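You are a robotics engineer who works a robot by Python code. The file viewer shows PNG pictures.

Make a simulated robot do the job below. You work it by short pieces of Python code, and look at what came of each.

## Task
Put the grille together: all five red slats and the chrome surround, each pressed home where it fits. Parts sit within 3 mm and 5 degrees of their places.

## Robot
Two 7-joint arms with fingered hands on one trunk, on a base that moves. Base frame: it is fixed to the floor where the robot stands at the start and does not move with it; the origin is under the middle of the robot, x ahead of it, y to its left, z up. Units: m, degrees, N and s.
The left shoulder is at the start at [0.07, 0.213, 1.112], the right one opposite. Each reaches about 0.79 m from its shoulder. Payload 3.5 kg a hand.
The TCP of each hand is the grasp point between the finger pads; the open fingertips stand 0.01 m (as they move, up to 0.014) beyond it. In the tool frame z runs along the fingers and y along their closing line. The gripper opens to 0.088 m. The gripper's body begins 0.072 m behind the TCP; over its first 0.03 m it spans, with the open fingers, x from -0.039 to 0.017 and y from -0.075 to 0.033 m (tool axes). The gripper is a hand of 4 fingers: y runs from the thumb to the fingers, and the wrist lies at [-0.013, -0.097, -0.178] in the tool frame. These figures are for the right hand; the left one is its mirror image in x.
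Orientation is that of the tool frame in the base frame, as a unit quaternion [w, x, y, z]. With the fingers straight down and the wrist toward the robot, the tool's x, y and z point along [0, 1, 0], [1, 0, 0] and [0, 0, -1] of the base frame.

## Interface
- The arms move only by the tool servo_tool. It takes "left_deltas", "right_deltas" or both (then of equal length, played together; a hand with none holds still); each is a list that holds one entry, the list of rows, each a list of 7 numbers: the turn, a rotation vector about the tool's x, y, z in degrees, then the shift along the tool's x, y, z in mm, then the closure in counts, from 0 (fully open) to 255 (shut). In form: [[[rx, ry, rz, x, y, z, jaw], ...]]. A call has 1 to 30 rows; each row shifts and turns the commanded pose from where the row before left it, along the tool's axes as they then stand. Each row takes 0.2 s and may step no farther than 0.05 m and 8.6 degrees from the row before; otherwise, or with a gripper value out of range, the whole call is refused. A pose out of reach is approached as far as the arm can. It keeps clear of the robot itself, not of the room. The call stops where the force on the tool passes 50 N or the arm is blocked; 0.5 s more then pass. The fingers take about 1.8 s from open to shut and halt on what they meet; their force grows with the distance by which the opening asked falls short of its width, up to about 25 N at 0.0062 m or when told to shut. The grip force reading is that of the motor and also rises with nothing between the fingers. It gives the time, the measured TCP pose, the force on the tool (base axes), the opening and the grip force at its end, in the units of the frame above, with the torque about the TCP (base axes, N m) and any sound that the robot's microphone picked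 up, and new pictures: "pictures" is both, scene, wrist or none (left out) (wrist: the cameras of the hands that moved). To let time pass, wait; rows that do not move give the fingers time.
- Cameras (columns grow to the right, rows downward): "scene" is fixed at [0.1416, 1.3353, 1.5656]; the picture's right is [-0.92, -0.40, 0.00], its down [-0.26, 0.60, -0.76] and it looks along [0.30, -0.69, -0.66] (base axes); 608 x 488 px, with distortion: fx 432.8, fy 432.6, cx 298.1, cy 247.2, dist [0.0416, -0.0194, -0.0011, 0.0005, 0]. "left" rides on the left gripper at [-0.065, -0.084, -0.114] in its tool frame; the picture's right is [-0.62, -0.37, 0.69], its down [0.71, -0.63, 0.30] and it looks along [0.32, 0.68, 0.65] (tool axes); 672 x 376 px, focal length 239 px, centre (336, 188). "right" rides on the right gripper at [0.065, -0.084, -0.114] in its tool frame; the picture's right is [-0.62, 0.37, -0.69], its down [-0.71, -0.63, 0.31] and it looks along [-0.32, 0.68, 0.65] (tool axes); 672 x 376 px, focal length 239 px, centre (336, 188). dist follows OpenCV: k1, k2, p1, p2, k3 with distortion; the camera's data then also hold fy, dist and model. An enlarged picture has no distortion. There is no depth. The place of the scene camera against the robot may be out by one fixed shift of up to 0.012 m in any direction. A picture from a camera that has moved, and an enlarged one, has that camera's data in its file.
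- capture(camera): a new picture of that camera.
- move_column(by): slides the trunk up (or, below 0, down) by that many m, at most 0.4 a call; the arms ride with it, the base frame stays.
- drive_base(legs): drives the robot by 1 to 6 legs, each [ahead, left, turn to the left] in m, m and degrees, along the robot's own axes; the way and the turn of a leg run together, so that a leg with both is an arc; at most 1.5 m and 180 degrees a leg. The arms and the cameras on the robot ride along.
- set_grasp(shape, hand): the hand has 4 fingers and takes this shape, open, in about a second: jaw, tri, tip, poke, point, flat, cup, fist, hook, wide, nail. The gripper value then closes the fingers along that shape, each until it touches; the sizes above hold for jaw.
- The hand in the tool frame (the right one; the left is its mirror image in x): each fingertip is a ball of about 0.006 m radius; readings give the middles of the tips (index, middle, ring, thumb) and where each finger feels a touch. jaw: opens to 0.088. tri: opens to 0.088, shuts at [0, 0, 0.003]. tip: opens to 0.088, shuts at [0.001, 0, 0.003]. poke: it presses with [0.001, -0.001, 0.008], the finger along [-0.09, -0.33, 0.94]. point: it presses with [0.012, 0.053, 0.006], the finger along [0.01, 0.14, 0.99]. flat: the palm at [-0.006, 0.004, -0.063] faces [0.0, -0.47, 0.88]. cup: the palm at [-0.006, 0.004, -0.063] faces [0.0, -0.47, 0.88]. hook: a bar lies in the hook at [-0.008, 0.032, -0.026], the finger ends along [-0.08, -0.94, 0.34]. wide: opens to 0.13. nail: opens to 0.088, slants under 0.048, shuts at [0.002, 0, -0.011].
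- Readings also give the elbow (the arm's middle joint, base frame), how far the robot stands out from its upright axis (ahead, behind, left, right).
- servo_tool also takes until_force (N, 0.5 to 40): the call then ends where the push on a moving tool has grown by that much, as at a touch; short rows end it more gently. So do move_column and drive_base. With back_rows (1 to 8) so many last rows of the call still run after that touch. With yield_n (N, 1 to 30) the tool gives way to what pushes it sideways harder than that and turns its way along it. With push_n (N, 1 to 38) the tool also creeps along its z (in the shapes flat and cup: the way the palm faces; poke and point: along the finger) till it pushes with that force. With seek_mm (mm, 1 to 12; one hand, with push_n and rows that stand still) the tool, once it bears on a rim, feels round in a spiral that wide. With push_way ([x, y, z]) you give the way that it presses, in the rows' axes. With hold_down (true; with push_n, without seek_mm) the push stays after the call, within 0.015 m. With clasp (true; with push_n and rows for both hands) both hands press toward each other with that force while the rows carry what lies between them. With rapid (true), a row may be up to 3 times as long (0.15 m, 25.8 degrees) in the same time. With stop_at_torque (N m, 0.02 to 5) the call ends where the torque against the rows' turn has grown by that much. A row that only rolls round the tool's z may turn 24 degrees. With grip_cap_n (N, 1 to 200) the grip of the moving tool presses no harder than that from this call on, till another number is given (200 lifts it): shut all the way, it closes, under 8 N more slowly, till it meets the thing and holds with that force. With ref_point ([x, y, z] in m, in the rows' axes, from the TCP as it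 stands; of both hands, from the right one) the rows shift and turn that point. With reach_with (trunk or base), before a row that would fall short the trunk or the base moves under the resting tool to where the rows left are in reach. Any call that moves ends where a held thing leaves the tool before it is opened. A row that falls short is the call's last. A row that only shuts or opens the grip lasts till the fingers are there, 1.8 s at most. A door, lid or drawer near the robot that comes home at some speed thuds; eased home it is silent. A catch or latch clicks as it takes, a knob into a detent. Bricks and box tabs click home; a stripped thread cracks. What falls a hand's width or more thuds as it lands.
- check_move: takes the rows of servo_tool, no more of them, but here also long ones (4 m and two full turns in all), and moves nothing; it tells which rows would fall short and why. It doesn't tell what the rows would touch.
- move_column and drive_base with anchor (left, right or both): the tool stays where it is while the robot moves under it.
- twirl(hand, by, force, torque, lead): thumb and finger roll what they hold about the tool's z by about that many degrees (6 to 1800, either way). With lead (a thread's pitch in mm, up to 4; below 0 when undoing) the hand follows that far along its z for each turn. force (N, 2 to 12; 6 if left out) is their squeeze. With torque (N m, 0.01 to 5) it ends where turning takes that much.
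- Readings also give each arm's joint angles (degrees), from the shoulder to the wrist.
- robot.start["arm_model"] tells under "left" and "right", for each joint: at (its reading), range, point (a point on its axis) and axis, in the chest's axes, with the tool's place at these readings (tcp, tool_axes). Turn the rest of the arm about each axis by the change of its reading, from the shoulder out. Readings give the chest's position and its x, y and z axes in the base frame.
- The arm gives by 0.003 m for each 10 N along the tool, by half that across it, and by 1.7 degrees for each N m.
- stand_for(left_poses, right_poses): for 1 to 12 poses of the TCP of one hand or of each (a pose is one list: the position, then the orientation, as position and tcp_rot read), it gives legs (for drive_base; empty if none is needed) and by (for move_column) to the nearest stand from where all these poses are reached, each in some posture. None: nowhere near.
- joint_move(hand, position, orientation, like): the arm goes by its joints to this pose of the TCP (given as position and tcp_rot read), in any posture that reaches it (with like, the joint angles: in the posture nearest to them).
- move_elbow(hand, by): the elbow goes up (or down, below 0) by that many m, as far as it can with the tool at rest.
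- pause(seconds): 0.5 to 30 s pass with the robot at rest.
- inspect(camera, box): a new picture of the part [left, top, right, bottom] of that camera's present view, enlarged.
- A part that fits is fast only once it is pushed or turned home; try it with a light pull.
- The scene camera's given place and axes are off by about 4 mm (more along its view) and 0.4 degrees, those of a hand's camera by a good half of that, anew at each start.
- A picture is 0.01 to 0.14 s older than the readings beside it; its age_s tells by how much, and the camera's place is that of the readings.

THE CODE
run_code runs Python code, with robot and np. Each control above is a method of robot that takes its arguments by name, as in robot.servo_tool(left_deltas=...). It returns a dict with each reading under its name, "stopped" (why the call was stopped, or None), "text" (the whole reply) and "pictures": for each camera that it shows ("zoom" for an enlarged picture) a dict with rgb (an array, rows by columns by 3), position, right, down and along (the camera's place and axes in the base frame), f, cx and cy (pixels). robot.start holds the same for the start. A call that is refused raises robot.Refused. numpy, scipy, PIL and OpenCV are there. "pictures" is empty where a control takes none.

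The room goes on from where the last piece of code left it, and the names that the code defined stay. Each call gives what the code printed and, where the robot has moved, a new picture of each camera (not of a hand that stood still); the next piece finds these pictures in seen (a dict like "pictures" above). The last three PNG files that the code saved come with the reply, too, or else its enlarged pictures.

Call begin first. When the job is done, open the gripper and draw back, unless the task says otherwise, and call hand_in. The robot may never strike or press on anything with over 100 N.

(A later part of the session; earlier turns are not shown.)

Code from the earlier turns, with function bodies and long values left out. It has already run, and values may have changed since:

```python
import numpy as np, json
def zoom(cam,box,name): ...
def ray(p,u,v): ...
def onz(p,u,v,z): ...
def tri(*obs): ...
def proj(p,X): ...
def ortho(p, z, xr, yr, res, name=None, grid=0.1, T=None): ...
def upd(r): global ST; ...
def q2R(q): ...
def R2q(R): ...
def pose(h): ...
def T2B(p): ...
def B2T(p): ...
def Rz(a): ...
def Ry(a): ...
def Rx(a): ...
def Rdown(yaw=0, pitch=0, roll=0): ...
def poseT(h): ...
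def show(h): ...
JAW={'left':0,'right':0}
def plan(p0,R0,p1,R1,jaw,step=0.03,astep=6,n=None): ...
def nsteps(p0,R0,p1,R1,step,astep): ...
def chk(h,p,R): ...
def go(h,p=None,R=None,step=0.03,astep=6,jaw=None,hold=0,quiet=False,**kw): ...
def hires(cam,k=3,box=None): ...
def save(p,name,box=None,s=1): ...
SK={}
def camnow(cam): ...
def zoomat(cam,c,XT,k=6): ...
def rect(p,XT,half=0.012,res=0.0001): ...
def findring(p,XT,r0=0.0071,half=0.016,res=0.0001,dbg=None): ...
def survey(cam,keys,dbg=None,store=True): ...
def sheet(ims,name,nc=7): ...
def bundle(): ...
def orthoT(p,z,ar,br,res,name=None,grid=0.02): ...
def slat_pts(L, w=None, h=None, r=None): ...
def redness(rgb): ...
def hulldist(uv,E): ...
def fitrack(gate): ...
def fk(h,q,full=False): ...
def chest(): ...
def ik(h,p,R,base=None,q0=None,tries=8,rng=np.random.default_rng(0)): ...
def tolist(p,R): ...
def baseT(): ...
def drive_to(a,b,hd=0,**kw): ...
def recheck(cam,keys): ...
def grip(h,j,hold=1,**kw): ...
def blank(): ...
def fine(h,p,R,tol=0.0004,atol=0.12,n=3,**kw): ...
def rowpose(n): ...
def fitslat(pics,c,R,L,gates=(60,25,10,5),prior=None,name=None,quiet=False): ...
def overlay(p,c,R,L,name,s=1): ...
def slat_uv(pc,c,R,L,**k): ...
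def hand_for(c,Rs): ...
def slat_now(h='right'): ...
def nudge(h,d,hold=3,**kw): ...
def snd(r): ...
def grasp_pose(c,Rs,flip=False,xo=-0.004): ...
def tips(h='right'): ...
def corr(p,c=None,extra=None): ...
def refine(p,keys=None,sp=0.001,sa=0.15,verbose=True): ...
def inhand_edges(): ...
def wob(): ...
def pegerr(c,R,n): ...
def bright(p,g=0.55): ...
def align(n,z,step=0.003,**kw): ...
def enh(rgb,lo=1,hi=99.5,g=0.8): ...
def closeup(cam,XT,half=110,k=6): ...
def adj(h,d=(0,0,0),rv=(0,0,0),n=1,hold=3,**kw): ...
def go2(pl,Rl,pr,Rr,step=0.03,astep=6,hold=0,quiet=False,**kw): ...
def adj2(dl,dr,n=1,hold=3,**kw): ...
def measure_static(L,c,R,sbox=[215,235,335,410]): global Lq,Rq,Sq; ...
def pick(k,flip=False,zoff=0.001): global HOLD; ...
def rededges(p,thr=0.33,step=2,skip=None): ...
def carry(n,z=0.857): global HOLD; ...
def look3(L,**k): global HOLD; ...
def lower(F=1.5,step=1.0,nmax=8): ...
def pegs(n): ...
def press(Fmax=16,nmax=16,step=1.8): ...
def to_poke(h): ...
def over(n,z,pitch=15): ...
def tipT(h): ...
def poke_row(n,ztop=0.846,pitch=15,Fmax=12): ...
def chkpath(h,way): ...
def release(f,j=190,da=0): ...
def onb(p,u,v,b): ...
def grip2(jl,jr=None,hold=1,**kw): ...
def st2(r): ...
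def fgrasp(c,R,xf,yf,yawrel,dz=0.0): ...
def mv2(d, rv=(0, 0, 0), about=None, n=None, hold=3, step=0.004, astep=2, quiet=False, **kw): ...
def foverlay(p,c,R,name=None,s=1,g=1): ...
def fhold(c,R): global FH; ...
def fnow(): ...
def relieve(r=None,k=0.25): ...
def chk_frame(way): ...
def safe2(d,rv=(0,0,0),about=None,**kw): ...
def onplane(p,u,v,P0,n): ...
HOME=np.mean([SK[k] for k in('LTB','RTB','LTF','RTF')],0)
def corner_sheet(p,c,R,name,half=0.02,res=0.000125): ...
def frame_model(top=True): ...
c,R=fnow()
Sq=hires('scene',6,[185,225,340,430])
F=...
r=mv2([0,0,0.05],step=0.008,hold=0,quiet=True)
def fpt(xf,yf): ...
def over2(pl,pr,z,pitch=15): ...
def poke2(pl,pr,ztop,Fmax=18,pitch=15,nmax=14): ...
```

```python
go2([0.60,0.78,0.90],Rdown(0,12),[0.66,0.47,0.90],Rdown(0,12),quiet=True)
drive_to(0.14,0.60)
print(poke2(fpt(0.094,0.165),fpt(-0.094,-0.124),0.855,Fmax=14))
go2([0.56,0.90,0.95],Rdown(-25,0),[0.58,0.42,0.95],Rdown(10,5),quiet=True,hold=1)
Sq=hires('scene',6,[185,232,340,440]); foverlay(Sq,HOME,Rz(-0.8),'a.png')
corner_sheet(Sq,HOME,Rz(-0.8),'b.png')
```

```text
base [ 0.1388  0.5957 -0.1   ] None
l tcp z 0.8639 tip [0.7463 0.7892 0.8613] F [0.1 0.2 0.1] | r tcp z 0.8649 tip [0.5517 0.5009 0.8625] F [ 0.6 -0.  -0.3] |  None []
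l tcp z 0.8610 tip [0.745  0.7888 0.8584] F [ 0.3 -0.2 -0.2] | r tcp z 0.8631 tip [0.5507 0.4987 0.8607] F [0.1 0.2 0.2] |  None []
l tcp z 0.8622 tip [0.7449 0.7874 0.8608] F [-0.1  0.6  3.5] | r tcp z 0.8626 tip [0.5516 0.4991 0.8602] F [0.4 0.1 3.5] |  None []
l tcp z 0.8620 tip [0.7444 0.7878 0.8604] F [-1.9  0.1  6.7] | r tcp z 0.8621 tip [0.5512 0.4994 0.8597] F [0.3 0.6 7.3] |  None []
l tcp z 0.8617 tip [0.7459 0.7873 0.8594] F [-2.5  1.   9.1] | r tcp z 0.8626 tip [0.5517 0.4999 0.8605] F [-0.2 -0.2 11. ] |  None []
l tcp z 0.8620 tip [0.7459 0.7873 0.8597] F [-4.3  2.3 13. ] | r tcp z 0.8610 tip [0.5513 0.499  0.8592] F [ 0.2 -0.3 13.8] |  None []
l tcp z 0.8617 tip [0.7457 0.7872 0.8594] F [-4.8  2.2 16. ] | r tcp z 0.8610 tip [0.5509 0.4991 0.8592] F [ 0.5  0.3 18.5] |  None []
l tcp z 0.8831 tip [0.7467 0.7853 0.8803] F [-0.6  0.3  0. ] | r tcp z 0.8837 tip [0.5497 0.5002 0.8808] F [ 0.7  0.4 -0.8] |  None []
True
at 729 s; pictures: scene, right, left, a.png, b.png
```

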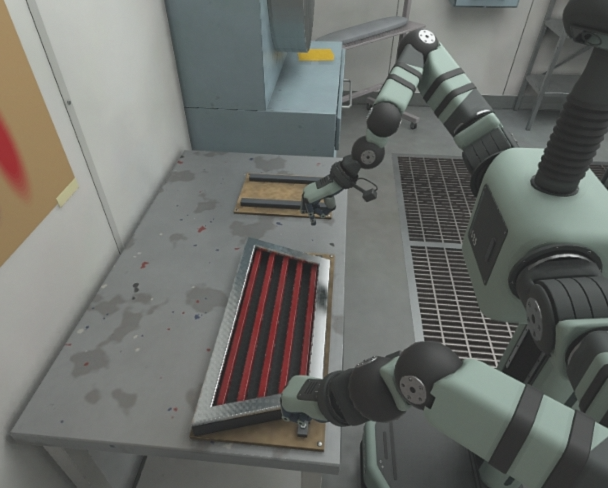

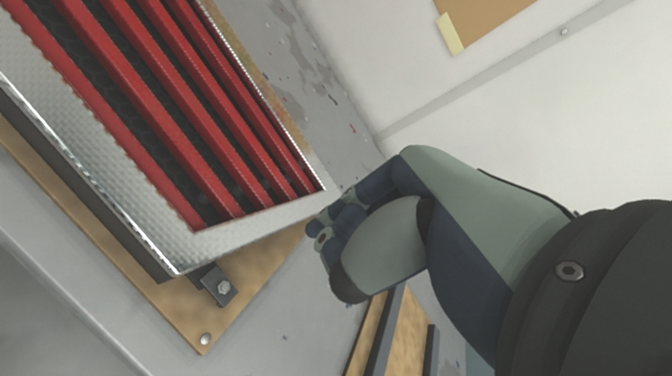

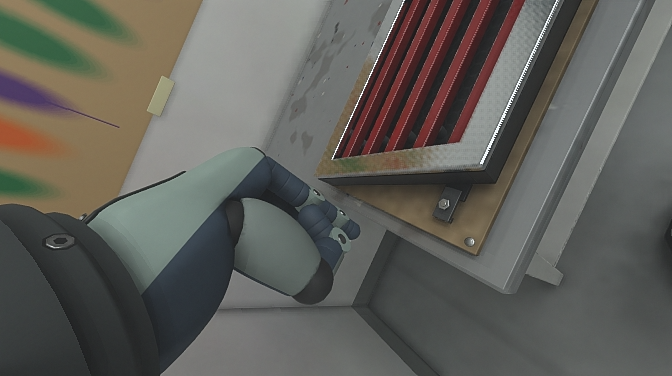

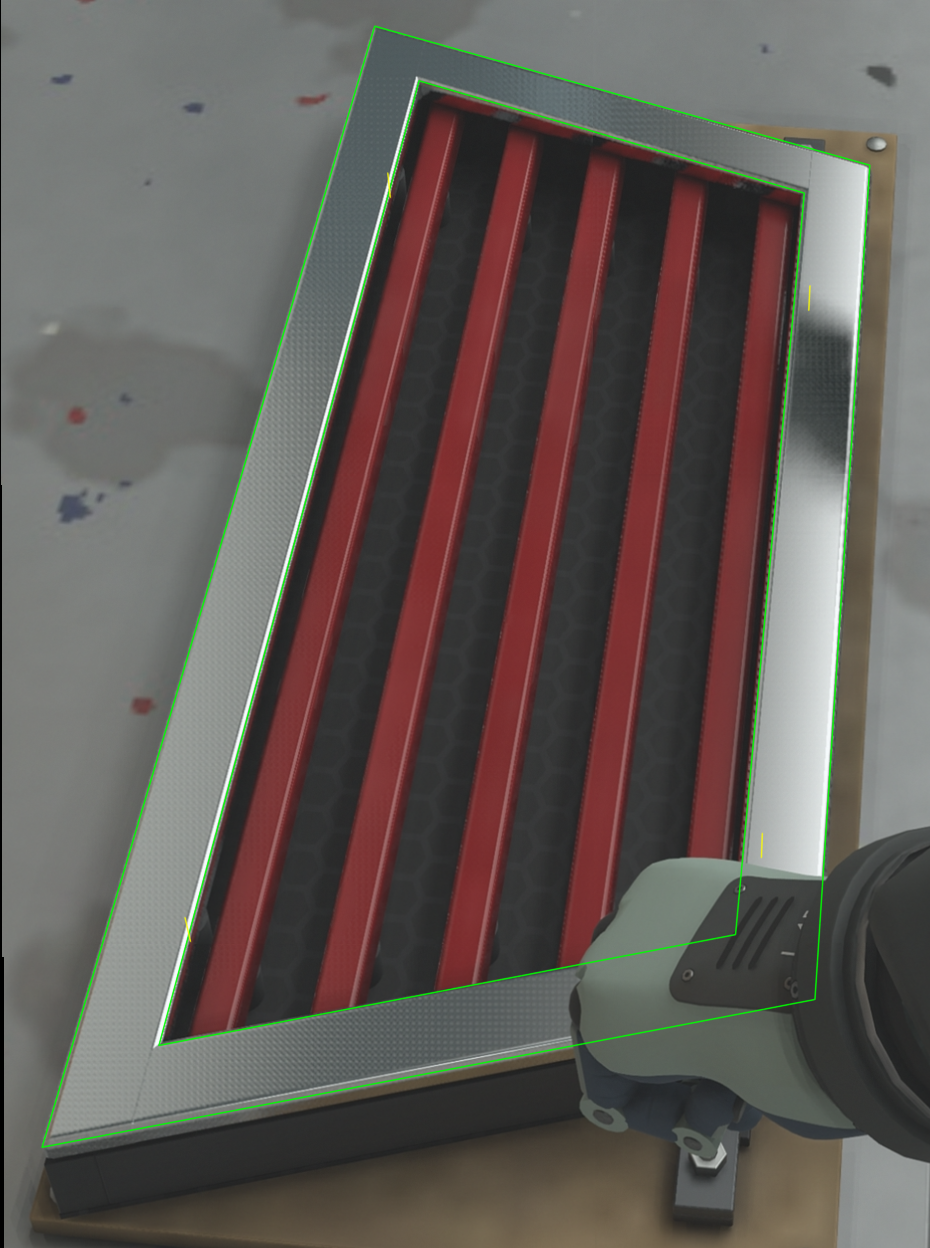

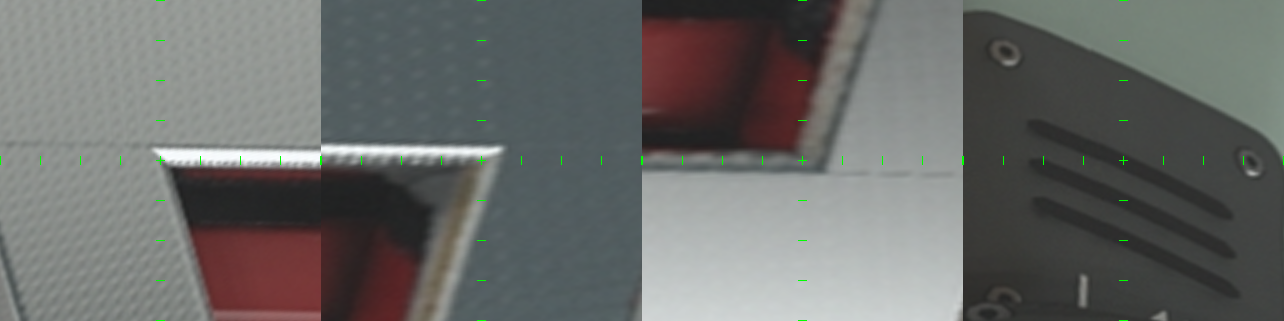

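```python
go2([0.54,0.86,1.03],Rdown(-10,0),[0.56,0.40,1.03],Rdown(5,0),quiet=True)
for h in('left','right'): upd(robot.set_grasp(shape='jaw',hand=h)); JAW[h]=0
grip2(0,hold=1)
drive_to(-0.02,0.596)
show('left');show('right')
Sq=hires('scene',4,[170,150,360,460]); save(Sq,'a.png',s=0.85)
Lq=hires('left',3,[336,0,672,250]); save(Lq,'b.png')
```

```text
left w 0.0817 gf 0.0 touch None F [ 0.2 -0.   0. ] M [0.   0.04 0.  ]
  right w 0.0813 gf 0.0 touch None F [ 0.   0.1 -0.5] M [-0.03 -0.01  0.01]
base [-0.0222  0.5939  0.2   ] None
left T [0.3801 0.859  1.0298] yaw,pitch,roll [-10.46   0.09   0.08] F [-0.8 -1.4 -0.5] M [ 0.   -0.02 -0.02] w 0.0817 gf 0.0 J [165.5, 66.4, 44.2, 136.8, 67.3, -5.9, -33.1]
right T [0.3999 0.3998 1.0317] yaw,pitch,roll [ 4.84 -0.19  0.29] F [ 0.5  0.2 -0.1] M [ 0.01 -0.03  0.02] w 0.0813 gf 0.0 J [153.0, 49.4, 55.4, 135.6, 65.3, -2.4, -12.2]
at 739 s; pictures: scene, right, left, a.png, b.png
```

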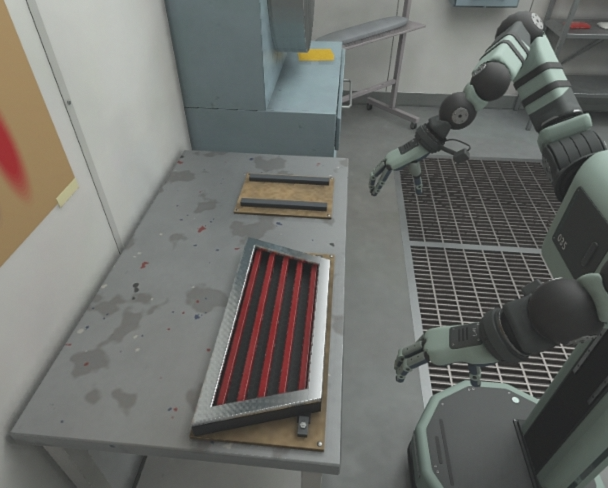

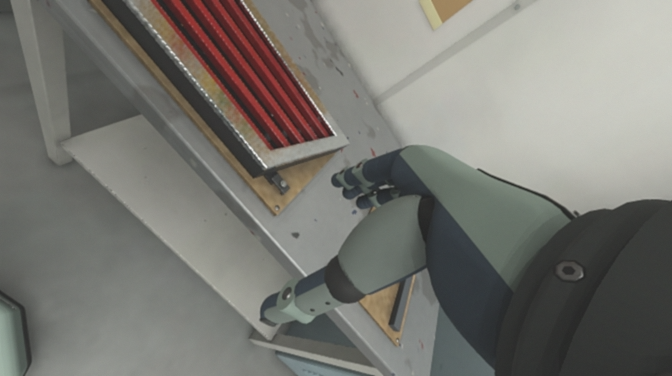

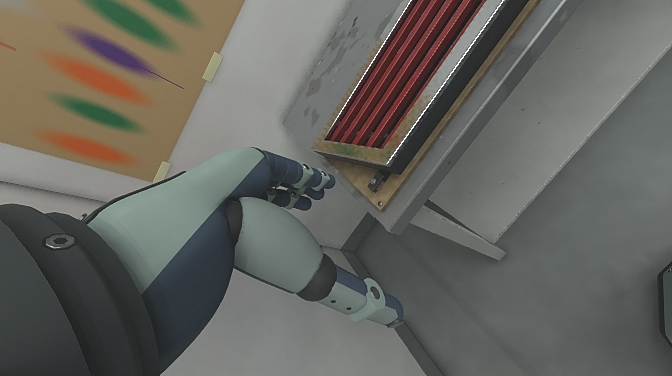

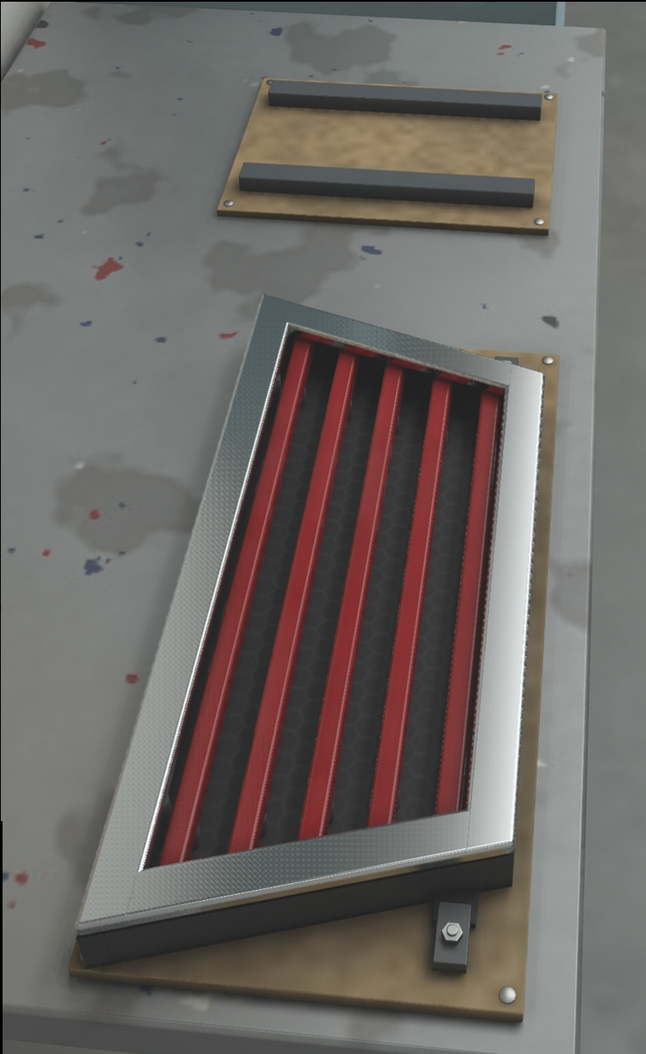

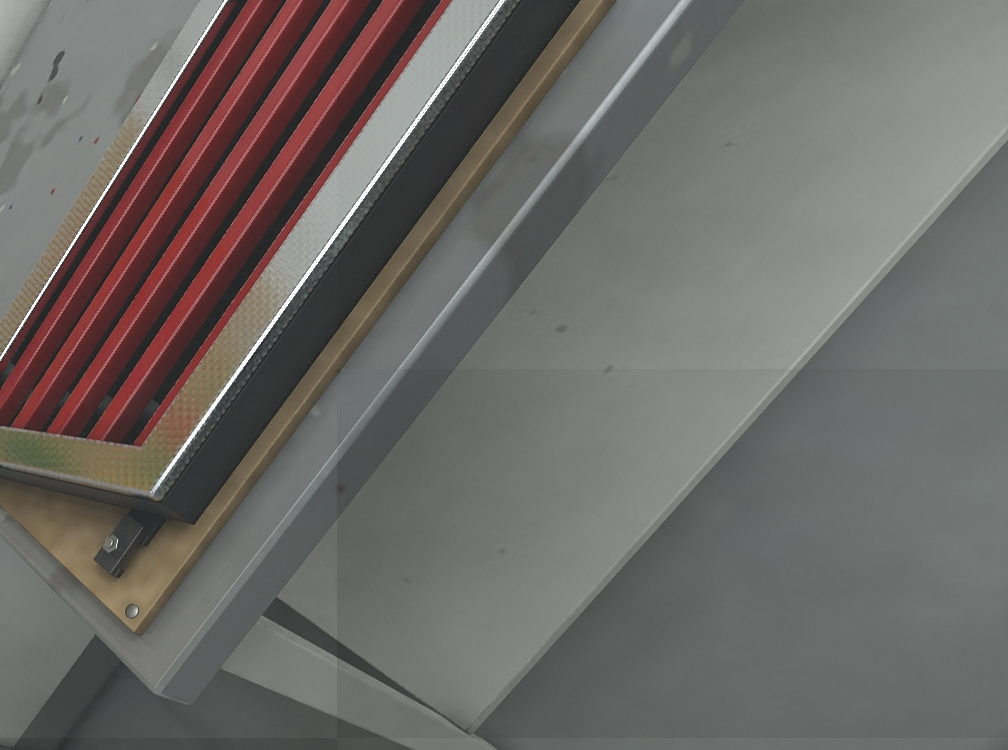

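Request:
hand_in()

```text
Handed in.
```

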